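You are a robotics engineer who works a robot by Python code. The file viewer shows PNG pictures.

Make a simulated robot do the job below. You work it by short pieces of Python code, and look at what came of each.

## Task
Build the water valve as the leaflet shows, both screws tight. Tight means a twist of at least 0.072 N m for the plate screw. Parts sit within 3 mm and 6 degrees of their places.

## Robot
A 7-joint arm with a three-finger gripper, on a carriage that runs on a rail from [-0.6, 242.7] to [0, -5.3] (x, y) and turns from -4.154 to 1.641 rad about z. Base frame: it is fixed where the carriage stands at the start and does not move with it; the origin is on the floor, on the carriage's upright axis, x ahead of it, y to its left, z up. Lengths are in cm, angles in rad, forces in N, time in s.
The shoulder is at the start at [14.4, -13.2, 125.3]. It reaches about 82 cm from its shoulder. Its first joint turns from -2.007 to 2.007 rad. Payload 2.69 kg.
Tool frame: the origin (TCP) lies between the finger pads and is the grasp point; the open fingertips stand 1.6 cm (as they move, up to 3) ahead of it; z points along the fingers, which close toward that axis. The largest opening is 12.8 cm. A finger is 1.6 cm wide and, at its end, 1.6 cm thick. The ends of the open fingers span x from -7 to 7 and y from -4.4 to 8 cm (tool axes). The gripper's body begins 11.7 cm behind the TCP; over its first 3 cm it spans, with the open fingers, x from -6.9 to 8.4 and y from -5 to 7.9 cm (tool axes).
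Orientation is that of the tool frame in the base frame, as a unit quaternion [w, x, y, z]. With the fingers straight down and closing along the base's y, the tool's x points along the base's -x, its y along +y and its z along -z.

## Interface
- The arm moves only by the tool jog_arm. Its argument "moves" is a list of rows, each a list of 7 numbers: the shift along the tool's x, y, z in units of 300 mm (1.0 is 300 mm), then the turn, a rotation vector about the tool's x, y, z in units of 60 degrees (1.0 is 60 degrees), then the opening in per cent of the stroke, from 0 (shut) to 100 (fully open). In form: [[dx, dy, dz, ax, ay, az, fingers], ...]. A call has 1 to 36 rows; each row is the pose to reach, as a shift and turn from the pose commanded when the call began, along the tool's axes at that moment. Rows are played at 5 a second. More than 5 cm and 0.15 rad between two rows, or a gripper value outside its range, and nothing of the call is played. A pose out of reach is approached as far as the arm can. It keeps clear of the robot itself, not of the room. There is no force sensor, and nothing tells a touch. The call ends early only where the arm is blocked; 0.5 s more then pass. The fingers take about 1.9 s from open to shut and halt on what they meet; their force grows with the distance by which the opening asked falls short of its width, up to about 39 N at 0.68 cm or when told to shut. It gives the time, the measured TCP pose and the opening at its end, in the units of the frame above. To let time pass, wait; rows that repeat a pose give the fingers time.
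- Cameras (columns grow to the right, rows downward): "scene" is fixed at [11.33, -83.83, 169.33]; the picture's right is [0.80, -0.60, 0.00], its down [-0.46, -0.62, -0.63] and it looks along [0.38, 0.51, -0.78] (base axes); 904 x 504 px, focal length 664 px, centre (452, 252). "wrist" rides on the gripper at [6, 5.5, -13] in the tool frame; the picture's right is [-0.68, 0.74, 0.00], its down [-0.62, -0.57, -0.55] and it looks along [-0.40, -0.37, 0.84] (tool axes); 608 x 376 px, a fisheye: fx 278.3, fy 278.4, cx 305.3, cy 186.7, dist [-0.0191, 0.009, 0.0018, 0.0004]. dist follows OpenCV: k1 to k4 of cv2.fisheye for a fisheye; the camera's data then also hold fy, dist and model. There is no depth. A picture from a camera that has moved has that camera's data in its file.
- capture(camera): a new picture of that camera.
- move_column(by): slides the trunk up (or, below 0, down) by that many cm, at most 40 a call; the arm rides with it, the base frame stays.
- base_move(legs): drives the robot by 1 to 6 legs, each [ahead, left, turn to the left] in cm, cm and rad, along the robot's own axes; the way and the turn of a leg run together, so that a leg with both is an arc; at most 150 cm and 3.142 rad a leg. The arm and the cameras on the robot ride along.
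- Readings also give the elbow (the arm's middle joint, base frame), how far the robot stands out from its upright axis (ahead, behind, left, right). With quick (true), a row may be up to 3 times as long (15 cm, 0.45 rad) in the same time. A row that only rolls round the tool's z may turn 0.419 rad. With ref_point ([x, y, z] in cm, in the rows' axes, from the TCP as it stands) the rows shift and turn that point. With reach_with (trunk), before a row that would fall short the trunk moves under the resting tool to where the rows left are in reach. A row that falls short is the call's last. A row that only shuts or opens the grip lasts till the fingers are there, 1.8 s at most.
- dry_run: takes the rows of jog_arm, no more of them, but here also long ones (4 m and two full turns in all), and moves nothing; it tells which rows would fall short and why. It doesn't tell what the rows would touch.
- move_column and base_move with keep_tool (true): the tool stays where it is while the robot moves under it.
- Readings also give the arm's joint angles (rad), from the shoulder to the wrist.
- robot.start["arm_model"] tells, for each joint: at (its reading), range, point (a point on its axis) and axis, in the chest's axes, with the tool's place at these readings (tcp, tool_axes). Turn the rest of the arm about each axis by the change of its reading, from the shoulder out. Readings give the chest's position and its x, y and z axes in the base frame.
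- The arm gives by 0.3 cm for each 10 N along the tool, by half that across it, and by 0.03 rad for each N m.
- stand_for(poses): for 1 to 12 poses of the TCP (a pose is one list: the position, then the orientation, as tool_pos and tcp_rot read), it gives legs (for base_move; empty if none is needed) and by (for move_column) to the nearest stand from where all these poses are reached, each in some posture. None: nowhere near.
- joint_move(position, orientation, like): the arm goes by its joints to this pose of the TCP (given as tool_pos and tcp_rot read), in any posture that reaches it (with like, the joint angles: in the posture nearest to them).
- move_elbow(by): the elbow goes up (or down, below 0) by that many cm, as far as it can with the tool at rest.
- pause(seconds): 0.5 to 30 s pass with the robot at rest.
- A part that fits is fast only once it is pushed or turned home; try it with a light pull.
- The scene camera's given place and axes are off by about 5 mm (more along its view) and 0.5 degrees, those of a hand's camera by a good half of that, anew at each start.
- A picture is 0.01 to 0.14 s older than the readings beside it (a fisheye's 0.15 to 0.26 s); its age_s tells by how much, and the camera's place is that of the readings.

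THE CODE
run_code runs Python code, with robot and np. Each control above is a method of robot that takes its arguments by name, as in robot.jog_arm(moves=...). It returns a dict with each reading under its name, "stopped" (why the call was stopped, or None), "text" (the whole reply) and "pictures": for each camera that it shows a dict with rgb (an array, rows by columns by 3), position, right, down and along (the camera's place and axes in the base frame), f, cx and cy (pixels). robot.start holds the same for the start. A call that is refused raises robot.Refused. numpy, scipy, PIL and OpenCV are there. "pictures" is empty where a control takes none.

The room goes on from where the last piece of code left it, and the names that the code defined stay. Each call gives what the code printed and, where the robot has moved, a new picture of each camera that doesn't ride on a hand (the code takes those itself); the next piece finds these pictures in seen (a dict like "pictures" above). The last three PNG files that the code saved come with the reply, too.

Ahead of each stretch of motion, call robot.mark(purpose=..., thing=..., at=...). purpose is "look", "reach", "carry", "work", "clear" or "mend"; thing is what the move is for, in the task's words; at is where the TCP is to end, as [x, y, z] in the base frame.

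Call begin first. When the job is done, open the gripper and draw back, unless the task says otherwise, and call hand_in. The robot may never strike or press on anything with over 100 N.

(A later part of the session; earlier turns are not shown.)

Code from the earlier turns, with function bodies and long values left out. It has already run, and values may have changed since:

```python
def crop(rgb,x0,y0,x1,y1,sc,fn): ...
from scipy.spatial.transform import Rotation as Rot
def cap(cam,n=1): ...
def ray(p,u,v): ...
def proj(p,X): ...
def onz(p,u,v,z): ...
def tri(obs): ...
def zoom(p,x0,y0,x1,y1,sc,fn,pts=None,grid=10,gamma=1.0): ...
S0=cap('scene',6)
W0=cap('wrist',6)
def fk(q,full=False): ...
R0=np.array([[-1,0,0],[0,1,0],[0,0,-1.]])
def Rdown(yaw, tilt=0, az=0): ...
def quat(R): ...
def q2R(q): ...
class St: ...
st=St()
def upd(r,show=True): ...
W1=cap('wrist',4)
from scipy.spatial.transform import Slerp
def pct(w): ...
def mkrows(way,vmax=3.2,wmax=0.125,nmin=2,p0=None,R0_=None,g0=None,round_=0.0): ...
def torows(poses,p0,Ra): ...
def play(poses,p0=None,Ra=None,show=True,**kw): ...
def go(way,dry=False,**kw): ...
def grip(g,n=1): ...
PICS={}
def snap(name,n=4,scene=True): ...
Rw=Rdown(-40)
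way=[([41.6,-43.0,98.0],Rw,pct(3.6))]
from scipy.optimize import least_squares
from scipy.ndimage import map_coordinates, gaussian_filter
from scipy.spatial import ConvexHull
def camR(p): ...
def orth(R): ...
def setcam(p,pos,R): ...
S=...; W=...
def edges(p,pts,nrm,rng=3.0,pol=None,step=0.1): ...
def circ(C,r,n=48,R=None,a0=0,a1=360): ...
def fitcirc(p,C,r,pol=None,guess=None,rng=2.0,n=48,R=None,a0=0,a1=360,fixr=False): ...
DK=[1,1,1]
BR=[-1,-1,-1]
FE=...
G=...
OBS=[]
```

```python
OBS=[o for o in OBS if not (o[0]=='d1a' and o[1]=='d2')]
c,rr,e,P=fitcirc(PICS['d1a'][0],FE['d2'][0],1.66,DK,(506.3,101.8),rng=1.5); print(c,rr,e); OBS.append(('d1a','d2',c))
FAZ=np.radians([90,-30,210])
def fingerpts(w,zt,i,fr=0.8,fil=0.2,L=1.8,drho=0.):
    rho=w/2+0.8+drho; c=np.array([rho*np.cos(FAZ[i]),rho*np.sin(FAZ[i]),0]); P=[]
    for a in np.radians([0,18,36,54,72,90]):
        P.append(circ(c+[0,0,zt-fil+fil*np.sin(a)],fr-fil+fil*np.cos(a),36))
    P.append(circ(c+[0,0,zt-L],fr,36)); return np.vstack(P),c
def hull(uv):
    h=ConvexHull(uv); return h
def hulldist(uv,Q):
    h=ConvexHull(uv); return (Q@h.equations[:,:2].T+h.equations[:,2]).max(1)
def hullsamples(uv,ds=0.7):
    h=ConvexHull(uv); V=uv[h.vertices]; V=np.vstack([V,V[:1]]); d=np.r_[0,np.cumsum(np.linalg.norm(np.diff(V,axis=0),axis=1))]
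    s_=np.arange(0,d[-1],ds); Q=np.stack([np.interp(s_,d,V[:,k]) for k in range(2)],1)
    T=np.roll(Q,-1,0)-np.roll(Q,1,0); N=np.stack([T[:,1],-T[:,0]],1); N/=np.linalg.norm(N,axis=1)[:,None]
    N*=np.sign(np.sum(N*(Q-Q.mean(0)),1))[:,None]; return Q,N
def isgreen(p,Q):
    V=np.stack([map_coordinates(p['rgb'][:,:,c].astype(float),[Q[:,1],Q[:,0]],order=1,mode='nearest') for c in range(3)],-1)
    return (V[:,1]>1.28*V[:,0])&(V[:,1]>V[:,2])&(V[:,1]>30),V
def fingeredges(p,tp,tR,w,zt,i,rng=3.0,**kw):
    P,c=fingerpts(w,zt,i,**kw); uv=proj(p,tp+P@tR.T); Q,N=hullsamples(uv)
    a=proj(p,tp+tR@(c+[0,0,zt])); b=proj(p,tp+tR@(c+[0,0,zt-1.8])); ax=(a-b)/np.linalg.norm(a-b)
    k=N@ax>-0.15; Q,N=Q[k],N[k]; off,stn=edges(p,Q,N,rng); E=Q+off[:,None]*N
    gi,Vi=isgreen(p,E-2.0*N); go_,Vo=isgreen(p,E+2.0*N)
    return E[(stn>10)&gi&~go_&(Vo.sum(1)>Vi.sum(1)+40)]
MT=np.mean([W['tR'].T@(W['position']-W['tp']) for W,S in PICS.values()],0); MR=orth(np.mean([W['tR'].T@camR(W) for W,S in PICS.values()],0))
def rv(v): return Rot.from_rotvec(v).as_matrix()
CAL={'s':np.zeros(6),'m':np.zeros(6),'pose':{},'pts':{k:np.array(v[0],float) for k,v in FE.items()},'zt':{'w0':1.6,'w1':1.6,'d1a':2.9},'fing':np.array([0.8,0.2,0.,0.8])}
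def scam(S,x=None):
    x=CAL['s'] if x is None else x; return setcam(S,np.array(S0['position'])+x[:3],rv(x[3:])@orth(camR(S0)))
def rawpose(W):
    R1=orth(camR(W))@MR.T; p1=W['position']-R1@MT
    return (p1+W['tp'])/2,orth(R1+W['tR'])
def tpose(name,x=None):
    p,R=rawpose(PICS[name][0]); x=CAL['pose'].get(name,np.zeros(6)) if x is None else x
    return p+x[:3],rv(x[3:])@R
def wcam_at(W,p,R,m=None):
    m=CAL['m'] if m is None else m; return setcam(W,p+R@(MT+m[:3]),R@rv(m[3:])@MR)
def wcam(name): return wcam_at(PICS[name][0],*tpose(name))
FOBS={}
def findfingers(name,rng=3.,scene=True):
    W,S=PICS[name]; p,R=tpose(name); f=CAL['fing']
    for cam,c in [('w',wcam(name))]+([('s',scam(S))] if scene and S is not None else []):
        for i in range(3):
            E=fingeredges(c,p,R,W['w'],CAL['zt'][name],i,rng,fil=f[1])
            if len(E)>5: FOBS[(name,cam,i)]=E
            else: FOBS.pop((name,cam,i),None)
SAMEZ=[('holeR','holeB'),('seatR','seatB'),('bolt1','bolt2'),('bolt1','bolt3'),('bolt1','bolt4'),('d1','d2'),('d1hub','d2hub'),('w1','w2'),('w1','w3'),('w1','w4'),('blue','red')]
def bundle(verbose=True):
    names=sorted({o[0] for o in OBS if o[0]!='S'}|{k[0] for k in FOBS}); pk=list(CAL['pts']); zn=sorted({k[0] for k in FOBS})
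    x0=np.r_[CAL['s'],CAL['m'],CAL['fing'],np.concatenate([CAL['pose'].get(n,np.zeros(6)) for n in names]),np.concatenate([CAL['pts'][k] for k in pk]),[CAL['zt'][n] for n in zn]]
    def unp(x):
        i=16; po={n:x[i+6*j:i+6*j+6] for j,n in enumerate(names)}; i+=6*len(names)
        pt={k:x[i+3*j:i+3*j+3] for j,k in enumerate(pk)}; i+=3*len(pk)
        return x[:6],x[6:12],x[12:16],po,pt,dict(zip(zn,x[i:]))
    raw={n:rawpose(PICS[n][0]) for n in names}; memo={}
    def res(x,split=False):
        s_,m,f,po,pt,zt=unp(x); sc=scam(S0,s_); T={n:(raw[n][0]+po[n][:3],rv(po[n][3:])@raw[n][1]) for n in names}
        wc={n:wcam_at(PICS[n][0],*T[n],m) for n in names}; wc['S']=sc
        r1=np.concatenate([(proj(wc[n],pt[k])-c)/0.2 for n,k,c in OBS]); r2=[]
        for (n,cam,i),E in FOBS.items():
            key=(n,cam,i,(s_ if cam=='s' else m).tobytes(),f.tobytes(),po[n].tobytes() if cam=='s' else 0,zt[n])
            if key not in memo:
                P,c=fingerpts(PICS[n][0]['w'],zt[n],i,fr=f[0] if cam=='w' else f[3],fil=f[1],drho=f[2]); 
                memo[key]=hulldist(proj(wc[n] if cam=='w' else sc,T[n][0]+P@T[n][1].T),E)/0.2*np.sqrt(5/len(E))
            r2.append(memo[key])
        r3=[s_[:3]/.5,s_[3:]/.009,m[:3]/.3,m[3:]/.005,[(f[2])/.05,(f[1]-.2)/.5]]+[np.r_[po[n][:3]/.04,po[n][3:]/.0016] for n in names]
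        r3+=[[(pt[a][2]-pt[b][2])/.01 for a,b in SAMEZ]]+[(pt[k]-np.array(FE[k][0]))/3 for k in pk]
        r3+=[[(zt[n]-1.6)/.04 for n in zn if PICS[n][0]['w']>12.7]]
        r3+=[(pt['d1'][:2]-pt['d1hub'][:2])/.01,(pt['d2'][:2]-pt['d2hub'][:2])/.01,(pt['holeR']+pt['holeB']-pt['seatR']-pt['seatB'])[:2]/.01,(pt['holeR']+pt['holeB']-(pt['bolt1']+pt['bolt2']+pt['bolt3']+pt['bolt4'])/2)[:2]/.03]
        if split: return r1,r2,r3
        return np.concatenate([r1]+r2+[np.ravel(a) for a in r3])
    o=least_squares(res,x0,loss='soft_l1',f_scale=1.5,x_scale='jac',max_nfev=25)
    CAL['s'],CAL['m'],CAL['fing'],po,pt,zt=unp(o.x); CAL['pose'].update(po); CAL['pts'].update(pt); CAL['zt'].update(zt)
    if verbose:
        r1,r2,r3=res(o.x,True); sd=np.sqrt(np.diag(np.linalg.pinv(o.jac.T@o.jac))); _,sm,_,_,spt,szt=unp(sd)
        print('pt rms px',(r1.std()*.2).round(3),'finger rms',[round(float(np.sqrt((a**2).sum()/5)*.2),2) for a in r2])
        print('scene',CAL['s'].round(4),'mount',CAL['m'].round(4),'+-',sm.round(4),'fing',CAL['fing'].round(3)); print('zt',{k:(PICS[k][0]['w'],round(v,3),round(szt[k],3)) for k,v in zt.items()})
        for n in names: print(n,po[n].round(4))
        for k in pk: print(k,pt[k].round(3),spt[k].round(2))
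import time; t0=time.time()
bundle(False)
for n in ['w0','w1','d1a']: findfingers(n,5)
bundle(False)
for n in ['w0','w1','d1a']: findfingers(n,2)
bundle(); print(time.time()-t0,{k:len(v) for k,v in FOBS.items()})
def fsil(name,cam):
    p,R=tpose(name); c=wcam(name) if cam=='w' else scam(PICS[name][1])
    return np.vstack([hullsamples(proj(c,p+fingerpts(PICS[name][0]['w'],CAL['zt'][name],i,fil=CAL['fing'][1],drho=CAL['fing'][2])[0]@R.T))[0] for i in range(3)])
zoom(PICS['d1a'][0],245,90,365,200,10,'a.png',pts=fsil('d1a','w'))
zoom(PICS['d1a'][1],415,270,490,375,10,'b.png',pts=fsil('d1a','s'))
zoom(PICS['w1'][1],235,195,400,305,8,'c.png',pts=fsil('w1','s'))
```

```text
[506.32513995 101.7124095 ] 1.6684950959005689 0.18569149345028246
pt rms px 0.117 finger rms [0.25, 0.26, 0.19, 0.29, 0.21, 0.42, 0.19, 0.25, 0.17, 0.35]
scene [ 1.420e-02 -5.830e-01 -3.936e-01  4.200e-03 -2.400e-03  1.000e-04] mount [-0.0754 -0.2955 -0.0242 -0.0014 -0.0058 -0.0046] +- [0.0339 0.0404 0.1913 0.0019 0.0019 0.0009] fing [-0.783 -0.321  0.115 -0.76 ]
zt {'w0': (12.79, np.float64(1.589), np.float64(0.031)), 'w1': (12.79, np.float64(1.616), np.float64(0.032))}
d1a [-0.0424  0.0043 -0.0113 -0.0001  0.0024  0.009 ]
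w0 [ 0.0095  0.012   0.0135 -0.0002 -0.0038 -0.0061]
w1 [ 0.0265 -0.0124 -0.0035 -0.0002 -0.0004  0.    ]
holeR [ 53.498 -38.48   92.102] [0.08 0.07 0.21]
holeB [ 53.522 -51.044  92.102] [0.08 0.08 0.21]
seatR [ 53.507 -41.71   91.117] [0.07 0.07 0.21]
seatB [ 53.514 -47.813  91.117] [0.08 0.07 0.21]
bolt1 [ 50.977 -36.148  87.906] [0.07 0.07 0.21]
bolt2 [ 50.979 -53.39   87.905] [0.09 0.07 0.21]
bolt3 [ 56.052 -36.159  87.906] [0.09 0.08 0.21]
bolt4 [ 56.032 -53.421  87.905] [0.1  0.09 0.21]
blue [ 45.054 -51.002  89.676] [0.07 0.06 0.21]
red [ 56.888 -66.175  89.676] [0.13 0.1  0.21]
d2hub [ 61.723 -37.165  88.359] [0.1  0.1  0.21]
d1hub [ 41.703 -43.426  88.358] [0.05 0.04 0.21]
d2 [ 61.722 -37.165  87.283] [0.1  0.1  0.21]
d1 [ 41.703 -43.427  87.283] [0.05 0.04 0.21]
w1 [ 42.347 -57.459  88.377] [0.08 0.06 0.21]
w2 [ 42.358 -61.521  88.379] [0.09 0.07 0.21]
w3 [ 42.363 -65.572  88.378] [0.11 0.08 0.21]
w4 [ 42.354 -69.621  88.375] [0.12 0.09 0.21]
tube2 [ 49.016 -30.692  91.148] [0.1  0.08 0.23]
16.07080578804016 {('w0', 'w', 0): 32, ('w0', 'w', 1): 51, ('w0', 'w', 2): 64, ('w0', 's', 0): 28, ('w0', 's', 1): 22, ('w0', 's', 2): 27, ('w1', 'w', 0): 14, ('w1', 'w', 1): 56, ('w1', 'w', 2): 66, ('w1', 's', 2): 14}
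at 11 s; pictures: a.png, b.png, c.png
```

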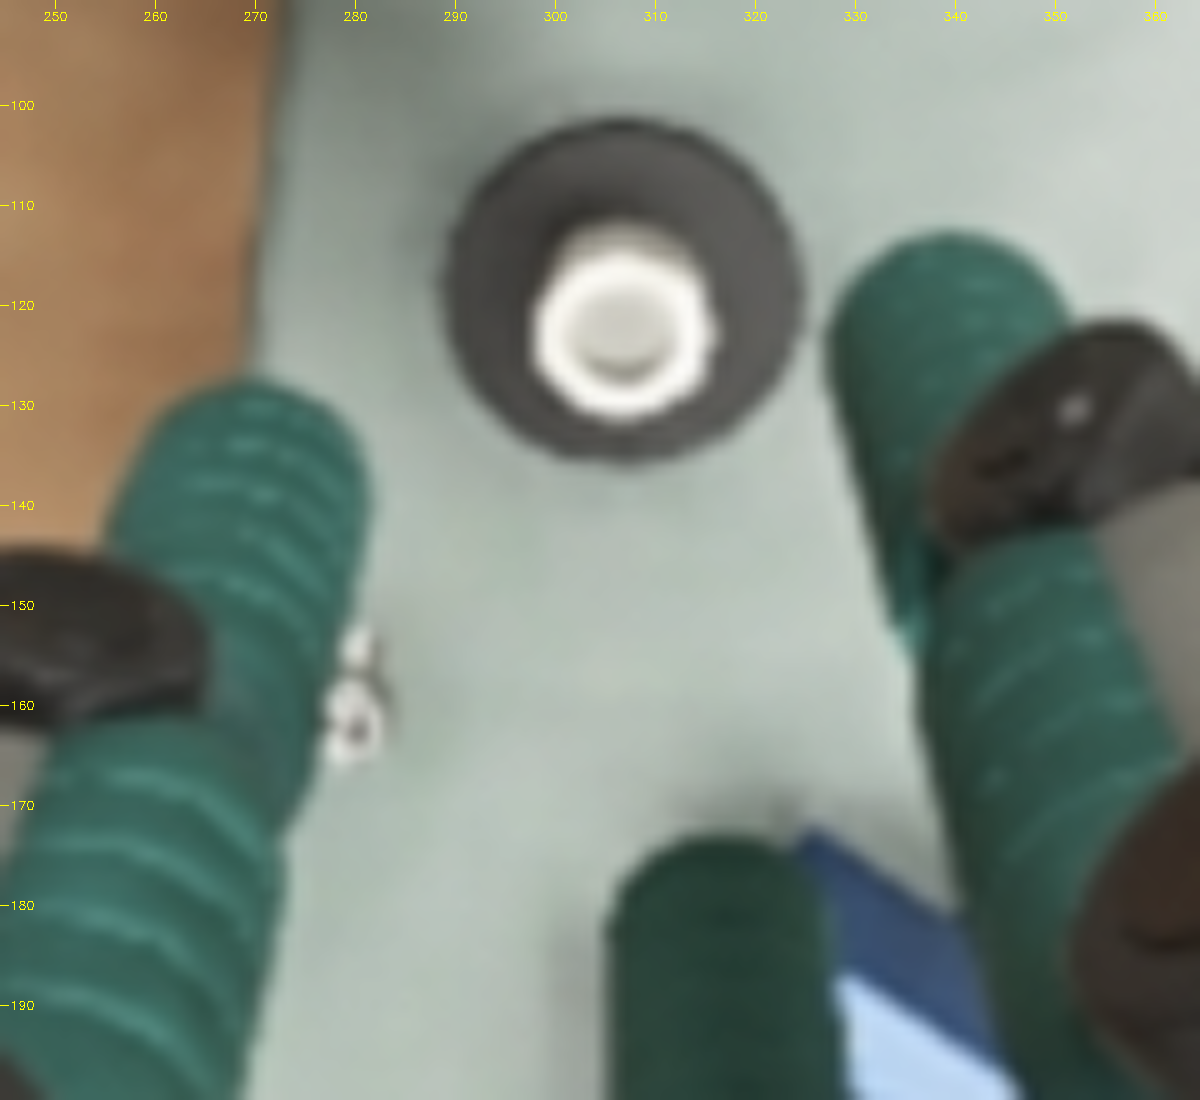

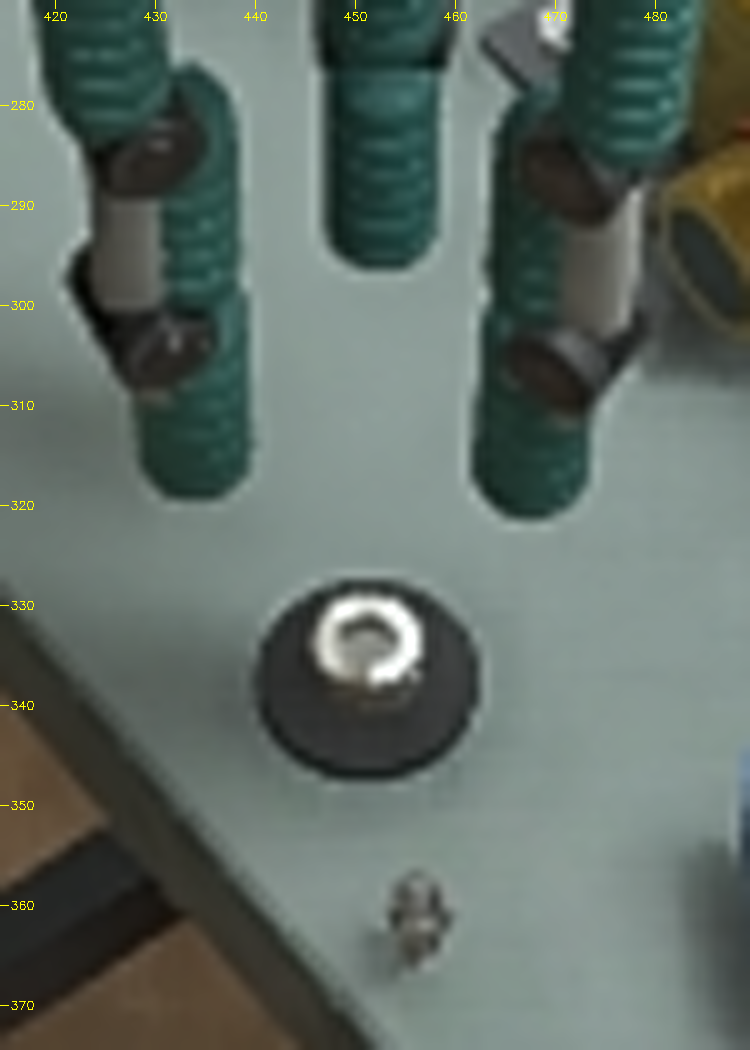

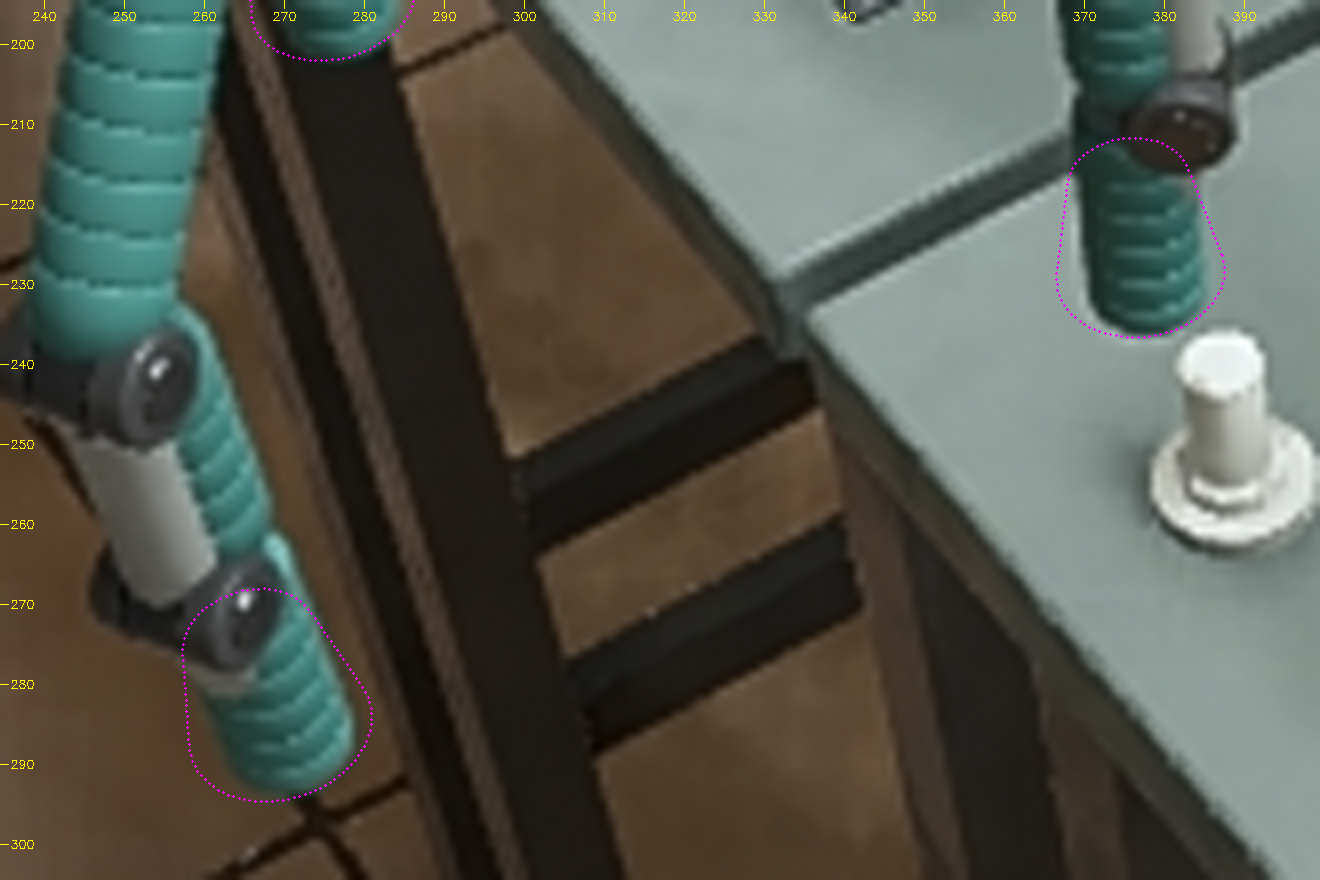

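```python
print(PICS['d1a'][0]['w'],CAL['zt'],fsil('d1a','w')[::40].round(1))
import inspect
CAL['fing']=np.array([0.8,0.2,0.,0.8]); CAL['s']=np.zeros(6); CAL['m']=np.zeros(6); CAL['pose']={}
print(fsil('d1a','w')[::40].round(1)); print(tpose('d1a'),PICS['d1a'][0]['tp'],MT)
```

```text
3.56 {'w0': np.float64(1.5886303459423252), 'w1': np.float64(1.6158450199869032), 'd1a': np.float64(72.86572550018502)} [[308.1  43.5]
 [296.6  44.3]
 [310.6  58.2]]
[[310.   48. ]
 [300.2  50.9]]
(array([ 41.8017962 , -43.03188013,  97.88650446]), array([[-7.66838334e-01,  6.41826669e-01, -4.18295362e-03],
       [ 6.41809640e-01,  7.66849119e-01,  4.77653342e-03],
       [ 6.27340083e-03,  9.78168972e-04, -9.99979844e-01]])) [ 41.81 -43.    97.89] [  6.08407132   5.3939516  -12.94216621]
at 11 s; pictures: none, as the robot has not moved
```

```python
PSIG=[.04,.0016]
def bundle(verbose=True):
    names=sorted({o[0] for o in OBS if o[0]!='S'}|{k[0] for k in FOBS}); pk=list(CAL['pts']); zn=sorted({k[0] for k in FOBS})
    x0=np.r_[CAL['s'],CAL['m'],CAL['fing'],np.concatenate([CAL['pose'].get(n,np.zeros(6)) for n in names]),np.concatenate([CAL['pts'][k] for k in pk]),[CAL['zt'][n] for n in zn]]
    six=[.1]*3+[.003]*3; xs=np.r_[six,six,[.05]*4,six*len(names),[.1]*(3*len(pk)+len(zn))]
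    def unp(x):
        i=16; po={n:x[i+6*j:i+6*j+6] for j,n in enumerate(names)}; i+=6*len(names)
        pt={k:x[i+3*j:i+3*j+3] for j,k in enumerate(pk)}; i+=3*len(pk)
        return x[:6],x[6:12],x[12:16],po,pt,dict(zip(zn,x[i:]))
    raw={n:rawpose(PICS[n][0]) for n in names}; memo={}
    byn={n:([k for a,k,c in OBS if a==n],np.array([c for a,k,c in OBS if a==n])) for n in names+['S'] if any(o[0]==n for o in OBS)}
    def res(x,split=False):
        s_,m,f,po,pt,zt=unp(x); sc=scam(S0,s_); T={n:(raw[n][0]+po[n][:3],rv(po[n][3:])@raw[n][1]) for n in names}
        wc={n:wcam_at(PICS[n][0],*T[n],m) for n in names}; wc['S']=sc
        r1=np.concatenate([((proj(wc[n],np.array([pt[k] for k in ks]))-cs)/0.15).ravel() for n,(ks,cs) in byn.items()]); r2=[]
        for (n,cam,i),E in FOBS.items():
            key=(n,cam,i,(s_ if cam=='s' else m).tobytes(),f.tobytes(),po[n].tobytes() if cam=='s' else 0,zt[n])
            if key not in memo:
                P,c=fingerpts(PICS[n][0]['w'],zt[n],i,fr=f[0] if cam=='w' else f[3],fil=f[1],drho=f[2]); 
                memo[key]=hulldist(proj(wc[n] if cam=='w' else sc,T[n][0]+P@T[n][1].T),E)/0.2*np.sqrt(5/len(E))
            r2.append(memo[key])
        r3=[s_[:3]/.5,s_[3:]/.009,m[:3]/.3,m[3:]/.005,(f-[.8,.2,0,.8])/[.05,.15,.05,.05]]+[np.r_[po[n][:3]/PSIG[0],po[n][3:]/PSIG[1]] for n in names]
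        r3+=[[(pt[a][2]-pt[b][2])/.01 for a,b in SAMEZ]]+[(pt[k]-np.array(FE[k][0]))/3 for k in pk]
        r3+=[[(zt[n]-1.6)/.04 if PICS[n][0]['w']>12.7 else (zt[n]-2.9)/.5 for n in zn]]
        r3+=[(pt['d1'][:2]-pt['d1hub'][:2])/.01,(pt['d2'][:2]-pt['d2hub'][:2])/.01,(pt['holeR']+pt['holeB']-pt['seatR']-pt['seatB'])[:2]/.01,(pt['holeR']+pt['holeB']-(pt['bolt1']+pt['bolt2']+pt['bolt3']+pt['bolt4'])/2)[:2]/.03]
        if split: return r1,r2,r3
        return np.concatenate([r1]+r2+[np.ravel(a) for a in r3])
    o=least_squares(res,x0,loss='soft_l1',f_scale=2.5,x_scale=xs,max_nfev=20)
    CAL['s'],CAL['m'],CAL['fing'],po,pt,zt=unp(o.x); CAL['pose'].update(po); CAL['pts'].update(pt); CAL['zt'].update(zt)
    if verbose:
        r1,r2,r3=res(o.x,True); sd=np.sqrt(np.diag(np.linalg.pinv(o.jac.T@o.jac))); _,sm,_,_,spt,szt=unp(sd)
        print('pt rms px',(r1.std()*.15).round(3),'finger rms',[round(float(np.sqrt((a**2).sum()/5)*.2),2) for a in r2])
        print('scene',CAL['s'].round(4),'mount',CAL['m'].round(4),'+-',sm.round(4),'fing',CAL['fing'].round(3)); print('zt',{k:(PICS[k][0]['w'],round(float(v),3),round(float(szt[k]),3)) for k,v in zt.items()})
        for n in names: print(n,po[n].round(4))
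        for k in pk: print(k,pt[k].round(3),spt[k].round(2))
np.set_printoptions(suppress=True,linewidth=160)
CAL['zt']={'w0':1.6,'w1':1.6,'d1a':2.9}; FOBS.clear()
bundle(False)
zoom(PICS['d1a'][0],245,90,365,200,10,'a.png',pts=fsil('d1a','w'))
for n in ['w0','w1','d1a']: findfingers(n,5)
bundle(False)
for n in ['w0','w1','d1a']: findfingers(n,2)
bundle(); print({k:len(v) for k,v in FOBS.items()})
zoom(PICS['d1a'][0],245,90,365,200,10,'b.png',pts=fsil('d1a','w'))
zoom(PICS['d1a'][1],415,270,490,375,10,'c.png',pts=fsil('d1a','s'))
```

```text
pt rms px 0.235 finger rms [0.32, 0.28, 0.21, 0.19, 0.21, 0.27, 0.32, 0.26, 0.17, 0.28, 0.24, 0.2, 0.44, 0.54, 0.27, 0.21]
scene [ 0.3276  0.334  -0.5907  0.0008 -0.0019  0.0011] mount [-0.2    -0.3383 -0.3048 -0.0002 -0.0036 -0.0034] +- [0.0232 0.0263 0.0506 0.0016 0.0014 0.0006] fing [0.772 0.216 0.009 0.766]
zt {'d1a': (3.56, 3.03, 0.034), 'w0': (12.79, 1.592, 0.029), 'w1': (12.79, 1.613, 0.03)}
d1a [-0.0978 -0.0238  0.0975 -0.0008  0.0064  0.0099]
w0 [ 0.0198  0.0559 -0.0915 -0.0006 -0.0053 -0.0038]
w1 [ 0.0555 -0.0282 -0.0021  0.0001  0.0001  0.    ]
holeR [ 53.079 -38.516  92.92 ] [0.07 0.05 0.08]
holeB [ 53.139 -50.829  92.917] [0.07 0.05 0.08]
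seatR [ 53.101 -41.682  91.928] [0.06 0.05 0.08]
seatB [ 53.12  -47.657  91.925] [0.07 0.05 0.08]
bolt1 [ 50.624 -36.231  88.779] [0.07 0.05 0.09]
bolt2 [ 50.633 -53.165  88.778] [0.07 0.05 0.09]
bolt3 [ 55.574 -36.262  88.779] [0.07 0.06 0.09]
bolt4 [ 55.606 -53.195  88.778] [0.08 0.06 0.09]
blue [ 44.827 -50.799  90.433] [0.06 0.05 0.09]
red [ 56.512 -65.729  90.432] [0.09 0.07 0.09]
d2hub [ 61.125 -37.244  89.193] [0.09 0.07 0.08]
d1hub [ 41.565 -43.393  89.191] [0.06 0.04 0.08]
d2 [ 61.125 -37.243  88.133] [0.09 0.07 0.09]
d1 [ 41.561 -43.393  88.131] [0.06 0.04 0.09]
w1 [ 42.192 -57.172  89.179] [0.07 0.05 0.08]
w2 [ 42.205 -61.173  89.183] [0.07 0.05 0.08]
w3 [ 42.211 -65.161  89.181] [0.08 0.05 0.08]
w4 [ 42.205 -69.154  89.175] [0.09 0.06 0.08]
tube2 [ 48.694 -30.78   91.881] [0.08 0.06 0.11]
{('w0', 'w', 0): 93, ('w0', 'w', 1): 102, ('w0', 'w', 2): 96, ('w0', 's', 0): 31, ('w0', 's', 1): 20, ('w0', 's', 2): 71, ('w1', 'w', 0): 61, ('w1', 'w', 1): 107, ('w1', 'w', 2): 95, ('w1', 's', 2): 59, ('d1a', 'w', 0): 77, ('d1a', 'w', 1): 87, ('d1a', 'w', 2): 89, ('d1a', 's', 0): 48, ('d1a', 's', 1): 43, ('d1a', 's', 2): 42}
at 11 s; pictures: a.png, b.png, c.png
```

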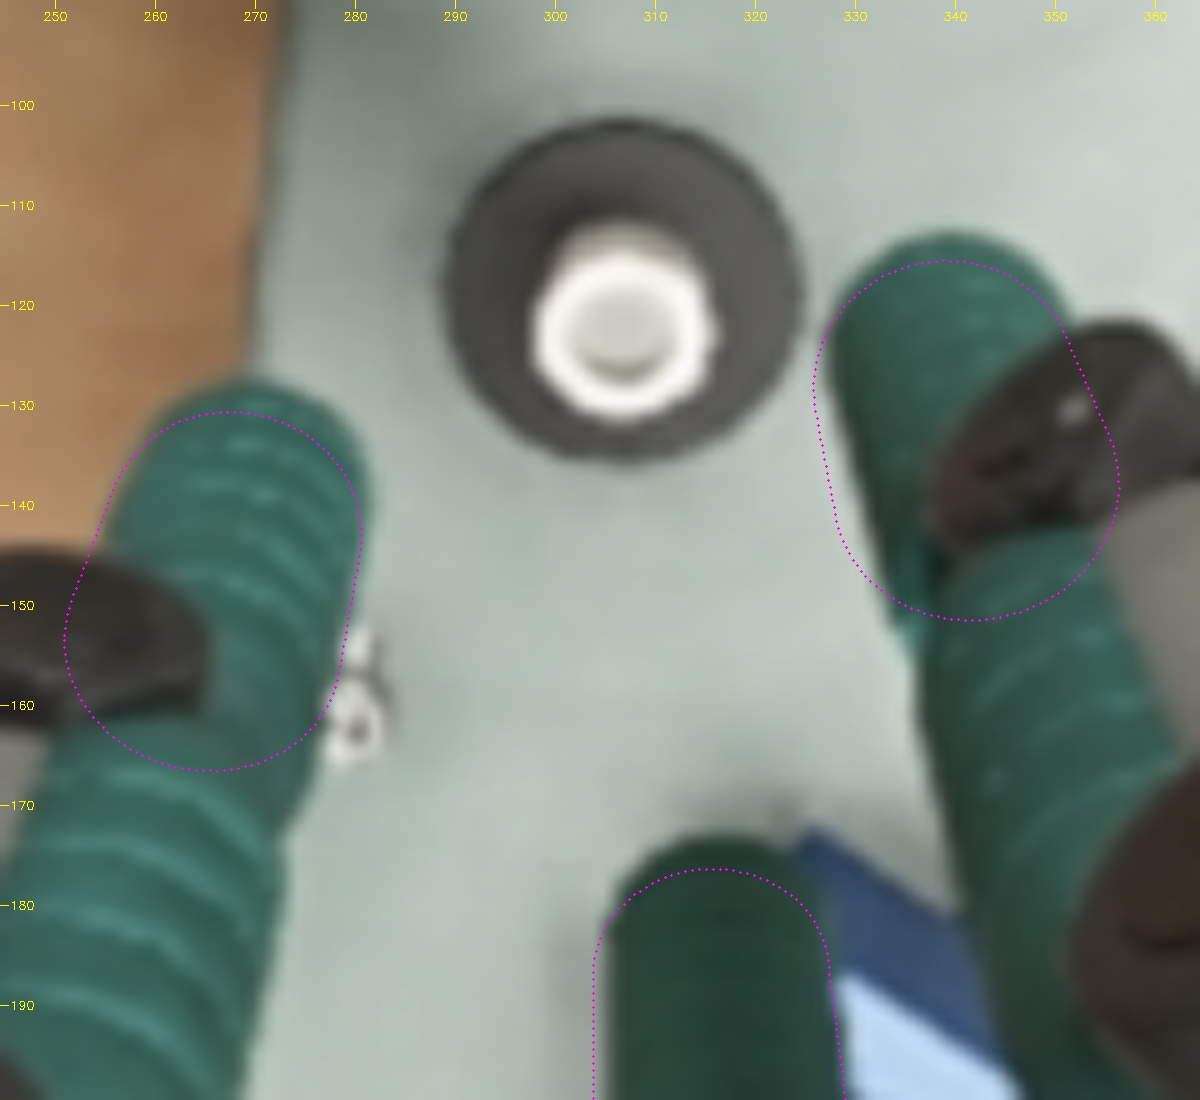

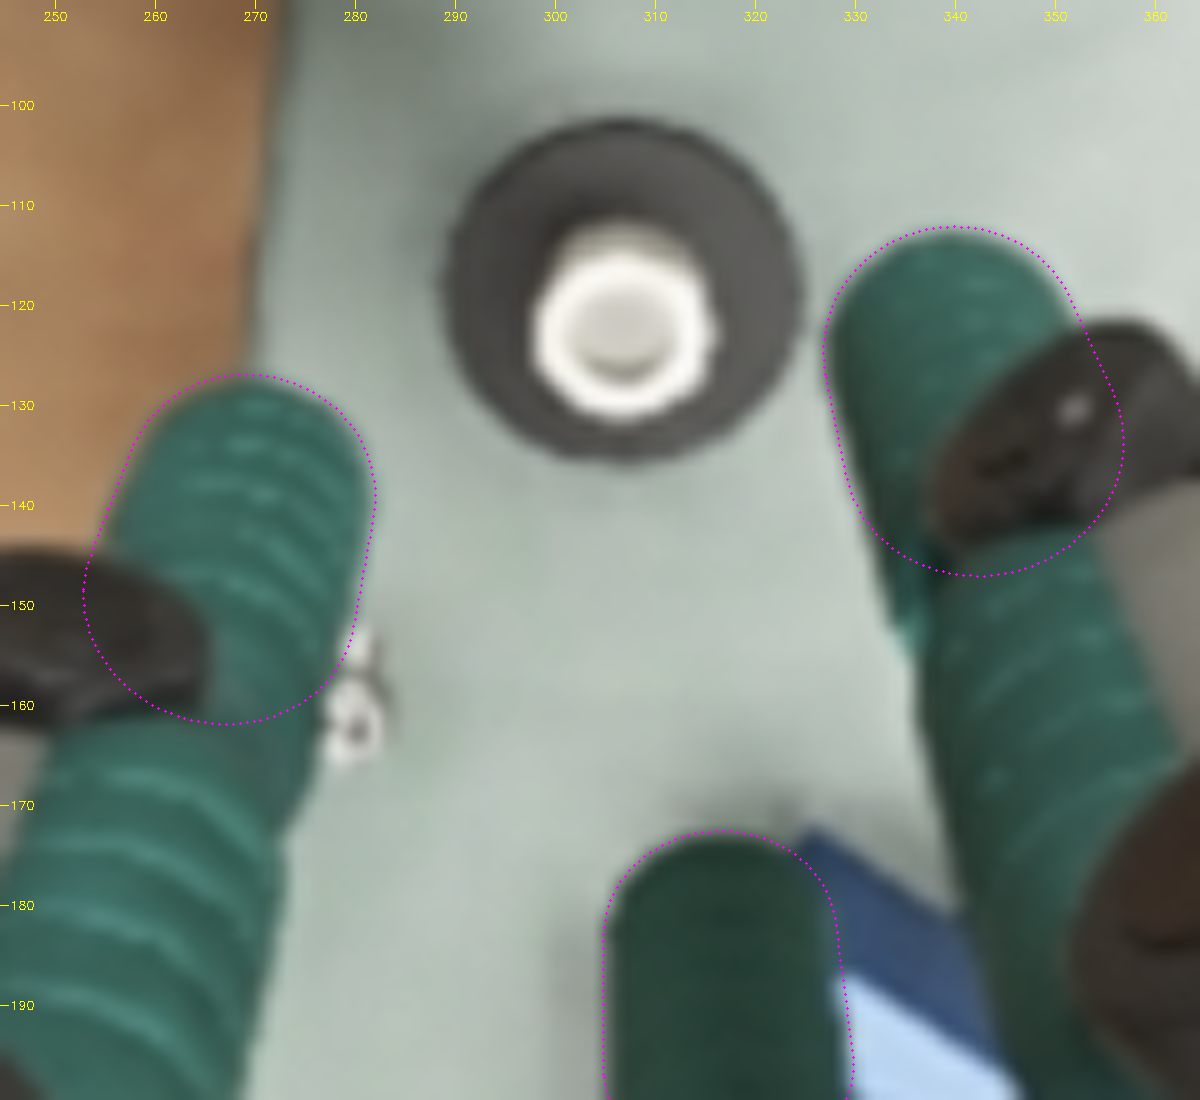

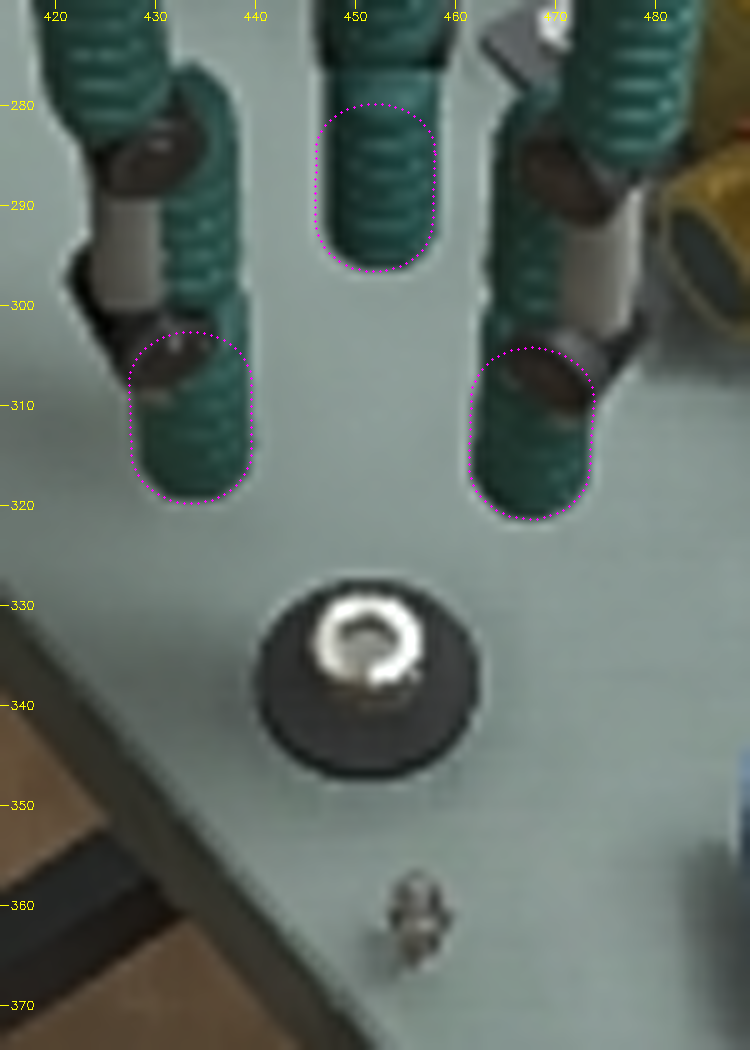

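```python
for k in ['holeR','holeB','seatR','seatB','bolt1','bolt2','bolt3','blue','red','d1','d2','w1','w2','w3','w4','tube2']:
    C=CAL['pts'][k]; c0=proj(wcam('w1'),C); c,rr,e,P=fitcirc(wcam('w1'),C,FE[k][1] if k not in('d1','d2') else 1.63,FE[k][2],rng=1.5); print(k,c.round(2),(c-c0).round(2),round(rr,2),round(e,2))
    if e<0.25 and k not in('seatR','seatB'): OBS.append(('w1',k,c))
zoom(W1,230,120,470,290,6,'a.png',pts=[c for n,k,c in OBS if n=='w1'])
PSIG=[.3,.01]; bundle()
for n,k,c in OBS:
    e=proj(scam(S0) if n=='S' else wcam(n),CAL['pts'][k])-c
    if np.abs(e).max()>.25: print(n,k,e.round(2))
```

```text
holeR [408.28 198.42] [ 0.53 -0.87] 0.26 0.09
holeB [353.17 235.41] [ 0.1  -0.49] 0.3 0.01
seatR [392.64 205.2 ] [ 0.64 -0.73] 0.43 0.1
seatB [366.06 222.93] [ 0.27 -0.61] 0.44 0.11
bolt1 [405.24 169.51] [ 0.6  -1.38] 0.42 0.13
bolt2 [333.68 220.27] [ 0.3  -0.59] 0.41 0.1
bolt3 [417.62 186.68] [ 0.64 -1.09] 0.38 0.02
blue [323.94 201.33] [-0.06 -0.54] 0.72 0.08
red [306.48 268.9 ] [ 0.04 -0.39] 0.65 0.07
d1 [343.47 158.05] [-0.01 -1.18] 1.63 0.2
d2 [424.95 204.5 ] [ 0.82 -0.87] 1.6 0.2
w1 [288.09 208.27] [-0.57  0.17] 0.34 0.1
w2 [274.02 219.31] [-0.08  0.21] 0.32 0.1
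w3 [260.35 228.8 ] [-0.25 -0.4 ] 0.3 0.12
w4 [248.2  238.11] [ 0.1  -0.36] 0.33 0.15
tube2 [430.32 153.13] [ 0.34 -0.82] 0.75 0.14
pt rms px 0.197 finger rms [0.31, 0.26, 0.2, 0.25, 0.21, 0.28, 0.32, 0.25, 0.17, 0.33, 0.18, 0.22, 0.43, 0.52, 0.31, 0.19]
scene [ 0.5607  0.3393 -0.9137  0.0031  0.0001  0.0023] mount [-0.2247 -0.3365 -0.2591  0.0005 -0.0032 -0.0028] +- [0.0278 0.0362 0.0546 0.0022 0.0016 0.0007] fing [ 0.769  0.203 -0.006  0.754]
zt {'d1a': (3.56, 3.019, 0.034), 'w0': (12.79, 1.595, 0.029), 'w1': (12.79, 1.608, 0.029)}
d1a [-0.3319 -0.2047  0.4996 -0.0009  0.0116  0.0106]
w0 [ 0.07    0.0879 -0.2089 -0.0068 -0.005  -0.0062]
w1 [ 0.1229  0.0429 -0.2227 -0.0097 -0.0047 -0.0072]
holeR [ 52.731 -38.693  93.323] [0.19 0.2  0.2 ]
holeB [ 52.777 -50.922  93.322] [0.19 0.2  0.2 ]
seatR [ 52.747 -41.841  92.349] [0.19 0.2  0.2 ]
seatB [ 52.764 -47.769  92.346] [0.19 0.2  0.2 ]
bolt1 [ 50.277 -36.418  89.209] [0.19 0.19 0.2 ]
bolt2 [ 50.311 -53.228  89.21 ] [0.19 0.19 0.2 ]
bolt3 [ 55.185 -36.467  89.209] [0.19 0.2  0.2 ]
bolt4 [ 55.225 -53.247  89.208] [0.2 0.2 0.2]
blue [ 44.541 -50.878  90.891] [0.18 0.18 0.2 ]
red [ 56.099 -65.697  90.893] [0.22 0.21 0.2 ]
d2hub [ 60.652 -37.435  89.657] [0.2  0.22 0.2 ]
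d1hub [ 41.284 -43.545  89.659] [0.18 0.18 0.2 ]
d2 [ 60.653 -37.436  88.609] [0.2  0.22 0.2 ]
d1 [ 41.28  -43.54   88.608] [0.18 0.18 0.2 ]
w1 [ 41.903 -57.232  89.707] [0.19 0.18 0.2 ]
w2 [ 41.932 -61.184  89.712] [0.2  0.18 0.2 ]
w3 [ 41.922 -65.132  89.708] [0.21 0.18 0.2 ]
w4 [ 41.924 -69.083  89.703] [0.22 0.18 0.2 ]
tube2 [ 48.344 -31.073  92.35 ] [0.2  0.19 0.21]
S bolt1 [0.3  0.04]
S red [-0.01  0.27]
S d2hub [-0.16  0.39]
S d1hub [ 0.41 -0.12]
S d2 [-0.07  0.32]
S d1 [ 0.4  -0.11]
w0 holeR [-0.3  0.2]
w0 seatB [0.26 0.05]
w0 w1 [0.51 0.03]
w0 w2 [-0.02 -0.33]
d1a holeR [-0.05 -0.33]
d1a bolt1 [-0.12 -0.81]
d1a d2hub [0.32 0.04]
d1a d1 [-0.08 -0.33]
d1a d1hub [-0.26 -0.23]
d1a w1 [-0.4   0.21]
d1a red [0.04 0.36]
d1a d2 [ 0.38 -0.03]
w1 bolt1 [-0.14  0.29]
w1 red [ 0.34 -0.31]
w1 d1 [-0.27  0.41]
w1 w1 [ 0.21 -0.35]
w1 w2 [-0.08 -0.37]
at 11 s; pictures: a.png
```

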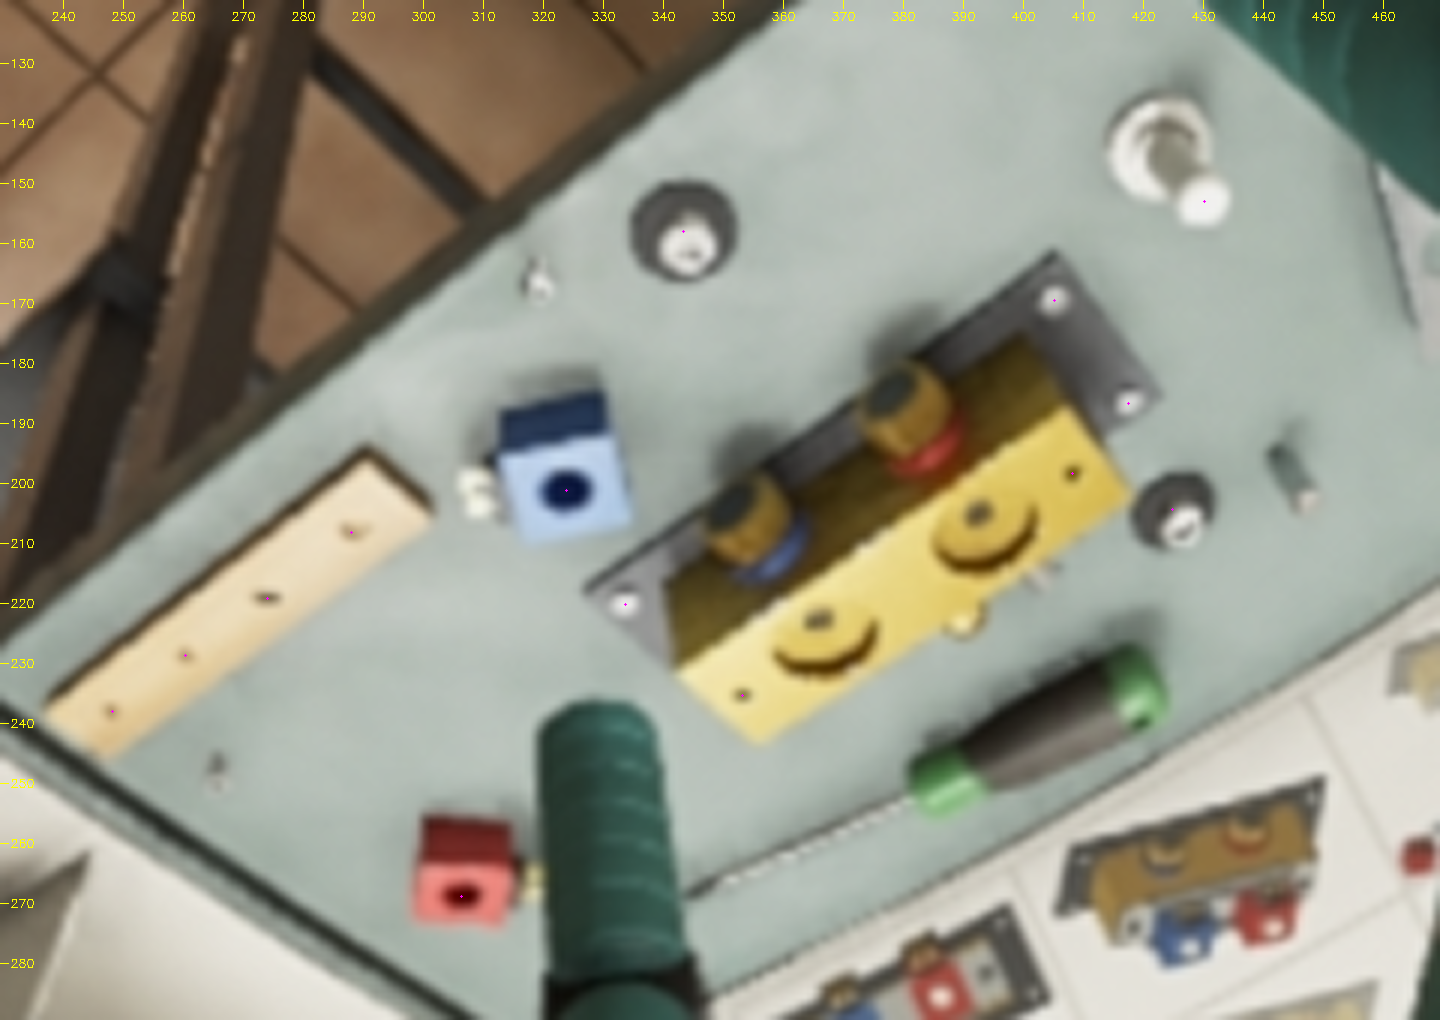

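```python
def test(use_s=('w0','w1','d1a'),use_w=('w0','w1','d1a'),freeK=(),psig=(.04,.0016),ptsel=None):
    names=['w0','w1','d1a']; pk=list(CAL['pts']); raw={n:rawpose(PICS[n][0]) for n in names}
    x0=np.r_[np.zeros(12),[.77,.2,0,.76],np.zeros(18),np.concatenate([FE[k][0] for k in pk]),[1.6,1.6,3.0],np.zeros(8)]
    six=[.1]*3+[.003]*3; xs=np.r_[six,six,[.05]*4,six*3,[.1]*(3*len(pk)+3),[.01]*8]; memo={}
    byn={n:([k for a,k,c in OBS if a==n],np.array([c for a,k,c in OBS if a==n])) for n in names+['S']}
    KS=np.array([.05 if i in freeK else 1e-5 for i in range(8)])
    def res(x,split=False):
        s_,m,f=x[:6],x[6:12],x[12:16]; po={n:x[16+6*j:22+6*j] for j,n in enumerate(names)}; pt={k:x[34+3*j:37+3*j] for j,k in enumerate(pk)}; zt=dict(zip(names,x[-11:-8])); K=x[-8:]
        sc=scam(S0,s_); sc['f']=664*(1+K[0]); T={n:(raw[n][0]+po[n][:3],rv(po[n][3:])@raw[n][1]) for n in names}
        wc={n:wcam_at(PICS[n][0],*T[n],m) for n in names}
        for c in wc.values():
            c['f']*=1+K[1]; c['fy']*=1+K[1]; c['dist']=c['dist']+[K[2],0,0,0]; c['cx']+=K[3]*278; c['cy']+=K[4]*278
        wc['S']=sc
        def pj(n,X):
            uv=proj(wc[n],X)
            if n=='S':
                d=(uv-[452,252])/664; uv=uv+664*d*K[5]*np.sum(d*d,1,keepdims=True)
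            return uv
        r1=np.concatenate([((pj(n,np.array([pt[k] for k in ks]))-cs)/0.15).ravel() for n,(ks,cs) in byn.items()]); r2=[]
        for (n,cam,i),E in FOBS.items():
            if n not in (use_s if cam=='s' else use_w): continue
            key=(n,cam,i,(s_ if cam=='s' else m).tobytes(),f.tobytes(),po[n].tobytes() if cam=='s' else 0,zt[n],K.tobytes())
            if key not in memo:
                P,c=fingerpts(PICS[n][0]['w'],zt[n],i,fr=f[0] if cam=='w' else f[3],fil=f[1],drho=f[2])
                memo[key]=hulldist(pj(n if cam=='w' else 'S',T[n][0]+P@T[n][1].T),E)/0.2*np.sqrt(5/len(E))
            r2.append(memo[key])
        r3=[s_[:3]/.5,s_[3:]/.009,m[:3]/.3,m[3:]/.005,(f-[.8,.2,0,.8])/[.05,.15,.05,.05],K/KS]+[np.r_[po[n][:3]/psig[0],po[n][3:]/psig[1]] for n in names]
        r3+=[[(pt[a][2]-pt[b][2])/.01 for a,b in SAMEZ]]+[(pt[k]-np.array(FE[k][0]))/3 for k in pk]+[[(zt['w0']-1.6)/.04,(zt['w1']-zt['w0'])/.001,(zt['d1a']-3)/.5]]
        if split: return r1,r2,po,pt,zt,K
        return np.concatenate([r1]+r2+[np.ravel(a) for a in r3])
    o=least_squares(res,x0,x_scale=xs,max_nfev=15); r1,r2,po,pt,zt,K=res(o.x,True)
    print('---',use_s,use_w,freeK,'cost',round(o.cost,1),'rms',round(r1.std()*.15,3),'K',K.round(4)); print(' s',o.x[:6].round(4),'m',o.x[6:12].round(4),'f',o.x[12:16].round(3),'zt',round(zt['d1a'],3))
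    print(' holeR',pt['holeR'].round(2),'holeB',pt['holeB'].round(2),'d1',pt['d1'].round(2),{n:po[n].round(4).tolist() for n in names})
test((),()); test((),(),(0,1,2)); test(); test(freeK=(0,)); test(freeK=(1,)); test(freeK=(0,1,2,5)); test(freeK=(0,1,2,3,4,5))
for n in ['w1','d1a']:
    pass
ch=np.array(st.r['chest position']); CA=np.array(st.r['chest axes']); p,R=fk(st.q); print(ch+CA.T@p,st.p,Rot.from_matrix(CA.T@R@st.R.T).as_rotvec())
```

```text
--- () () () cost 79.8 rms 0.134 K [-0.  0.  0. -0. -0.  0.  0.  0.]
 s [ 0.0564 -0.5651 -0.202   0.0033 -0.0004 -0.0029] m [-0.1407 -0.2614 -0.0419  0.0022 -0.0065 -0.001 ] f [0.8 0.2 0.  0.8] zt 3.0
 holeR [ 53.54 -38.61  92.12] holeB [ 53.53 -51.2   92.13] d1 [ 41.72 -43.54  87.29] {'w0': [-0.0161, 0.027, 0.0333, 0.0016, -0.0026, -0.0044], 'w1': [0.0303, -0.0215, -0.037, 0.0002, -0.0005, -0.0042], 'd1a': [-0.0156, -0.0003, 0.0044, 0.0002, 0.0031, 0.0087]}
--- () () (0, 1, 2) cost 79.1 rms 0.133 K [-0.0056  0.0004  0.0017 -0.     -0.      0.      0.      0.    ]
 s [ 0.2652 -0.3153 -0.4407  0.0031  0.0003 -0.0032] m [-0.1124 -0.2447 -0.1235  0.0018 -0.0068 -0.0009] f [ 0.8  0.2 -0.   0.8] zt 3.0
 holeR [ 53.57 -38.6   92.16] holeB [ 53.56 -51.2   92.16] d1 [ 41.73 -43.53  87.32] {'w0': [-0.0185, 0.0269, 0.0373, 0.0014, -0.0026, -0.0044], 'w1': [0.0291, -0.0209, -0.0354, 0.0001, -0.0005, -0.0042], 'd1a': [-0.0134, -0.0025, 0.0004, 0.0004, 0.0029, 0.0087]}
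--- ('w0', 'w1', 'd1a') ('w0', 'w1', 'd1a') () cost 301.7 rms 0.221 K [ 0.  0. -0.  0.  0. -0.  0.  0.]
 s [ 0.4182  0.1441 -0.5172  0.0024  0.0002  0.0013] m [-0.2033 -0.2976 -0.3061  0.0018 -0.003  -0.0029] f [0.773 0.212 0.018 0.769] zt 3.052
 holeR [ 53.02 -38.53  92.95] holeB [ 53.06 -50.88  92.95] d1 [ 41.49 -43.4   88.14] {'w0': [0.0399, 0.0378, -0.0516, 0.0008, -0.0041, -0.0037], 'w1': [0.095, -0.0144, -0.0797, -0.0008, -0.0026, -0.004], 'd1a': [-0.1373, -0.0236, 0.1312, -0.0016, 0.0066, 0.0091]}
--- ('w0', 'w1', 'd1a') ('w0', 'w1', 'd1a') (0,) cost 301.7 rms 0.221 K [ 0.0003  0.     -0.      0.      0.     -0.      0.      0.    ]
 s [ 0.4115  0.1325 -0.5025  0.0024  0.0002  0.0013] m [-0.2034 -0.2975 -0.3056  0.0018 -0.003  -0.0029] f [0.773 0.212 0.018 0.769] zt 3.052
 holeR [ 53.02 -38.53  92.95] holeB [ 53.06 -50.88  92.95] d1 [ 41.49 -43.4   88.14] {'w0': [0.0398, 0.0376, -0.0519, 0.0008, -0.0041, -0.0037], 'w1': [0.0953, -0.0144, -0.08, -0.0008, -0.0026, -0.004], 'd1a': [-0.1374, -0.0234, 0.1318, -0.0017, 0.0067, 0.0091]}
--- ('w0', 'w1', 'd1a') ('w0', 'w1', 'd1a') (1,) cost 300.5 rms 0.221 K [ 0.      0.0021 -0.      0.      0.     -0.      0.      0.    ]
 s [ 0.4144  0.2214 -0.4996  0.0014  0.      0.0012] m [-0.1841 -0.2916 -0.3378  0.0014 -0.0033 -0.003 ] f [0.772 0.216 0.016 0.769] zt 3.05
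 holeR [ 53.02 -38.54  92.95] holeB [ 53.07 -50.89  92.95] d1 [ 41.5  -43.41  88.13] {'w0': [0.0398, 0.0438, -0.0504, 0.0004, -0.004, -0.0038], 'w1': [0.0917, -0.014, -0.0725, -0.001, -0.0026, -0.004], 'd1a': [-0.1339, -0.0305, 0.1226, -0.0017, 0.0062, 0.0093]}
--- ('w0', 'w1', 'd1a') ('w0', 'w1', 'd1a') (0, 1, 2, 5) cost 254.5 rms 0.198 K [ 0.002   0.0035 -0.0214  0.      0.      0.0017  0.      0.    ]
 s [ 0.1747  0.1467 -0.6481  0.0032 -0.0037  0.0009] m [-0.1901 -0.3263 -0.2429  0.0019 -0.0058 -0.0033] f [ 0.773  0.222 -0.001  0.769] zt 2.975
 holeR [ 53.04 -38.5   93.07] holeB [ 53.08 -50.83  93.06] d1 [ 41.54 -43.39  88.28] {'w0': [0.0018, 0.0267, -0.061, 0.002, -0.0046, -0.0035], 'w1': [0.0818, -0.0172, -0.0566, 0.0001, -0.0027, -0.0035], 'd1a': [-0.0845, -0.01, 0.118, -0.0028, 0.0081, 0.0078]}
--- ('w0', 'w1', 'd1a') ('w0', 'w1', 'd1a') (0, 1, 2, 3, 4, 5) cost 252.0 rms 0.197 K [ 0.0014  0.0026 -0.021   0.0083 -0.0008 -0.0008  0.      0.    ]
 s [ 0.1894  0.1635 -0.6889  0.0035 -0.0034  0.0005] m [-0.2059 -0.3254 -0.2365 -0.0038 -0.0095 -0.0074] f [ 0.773  0.223 -0.     0.77 ] zt 2.977
 holeR [ 53.04 -38.5   93.06] holeB [ 53.07 -50.84  93.06] d1 [ 41.54 -43.39  88.26] {'w0': [0.0052, 0.0258, -0.0584, 0.0021, -0.0046, -0.0035], 'w1': [0.0829, -0.0172, -0.057, 0.0002, -0.0027, -0.0033], 'd1a': [-0.0892, -0.0091, 0.1162, -0.0026, 0.0077, 0.0077]}
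[ 41.73467308 -43.10018842  97.90338801] [ 41.81 -43.    97.89] [-0.00149019 -0.00080136 -0.00388115]
at 11 s; pictures: none, as the robot has not moved
```

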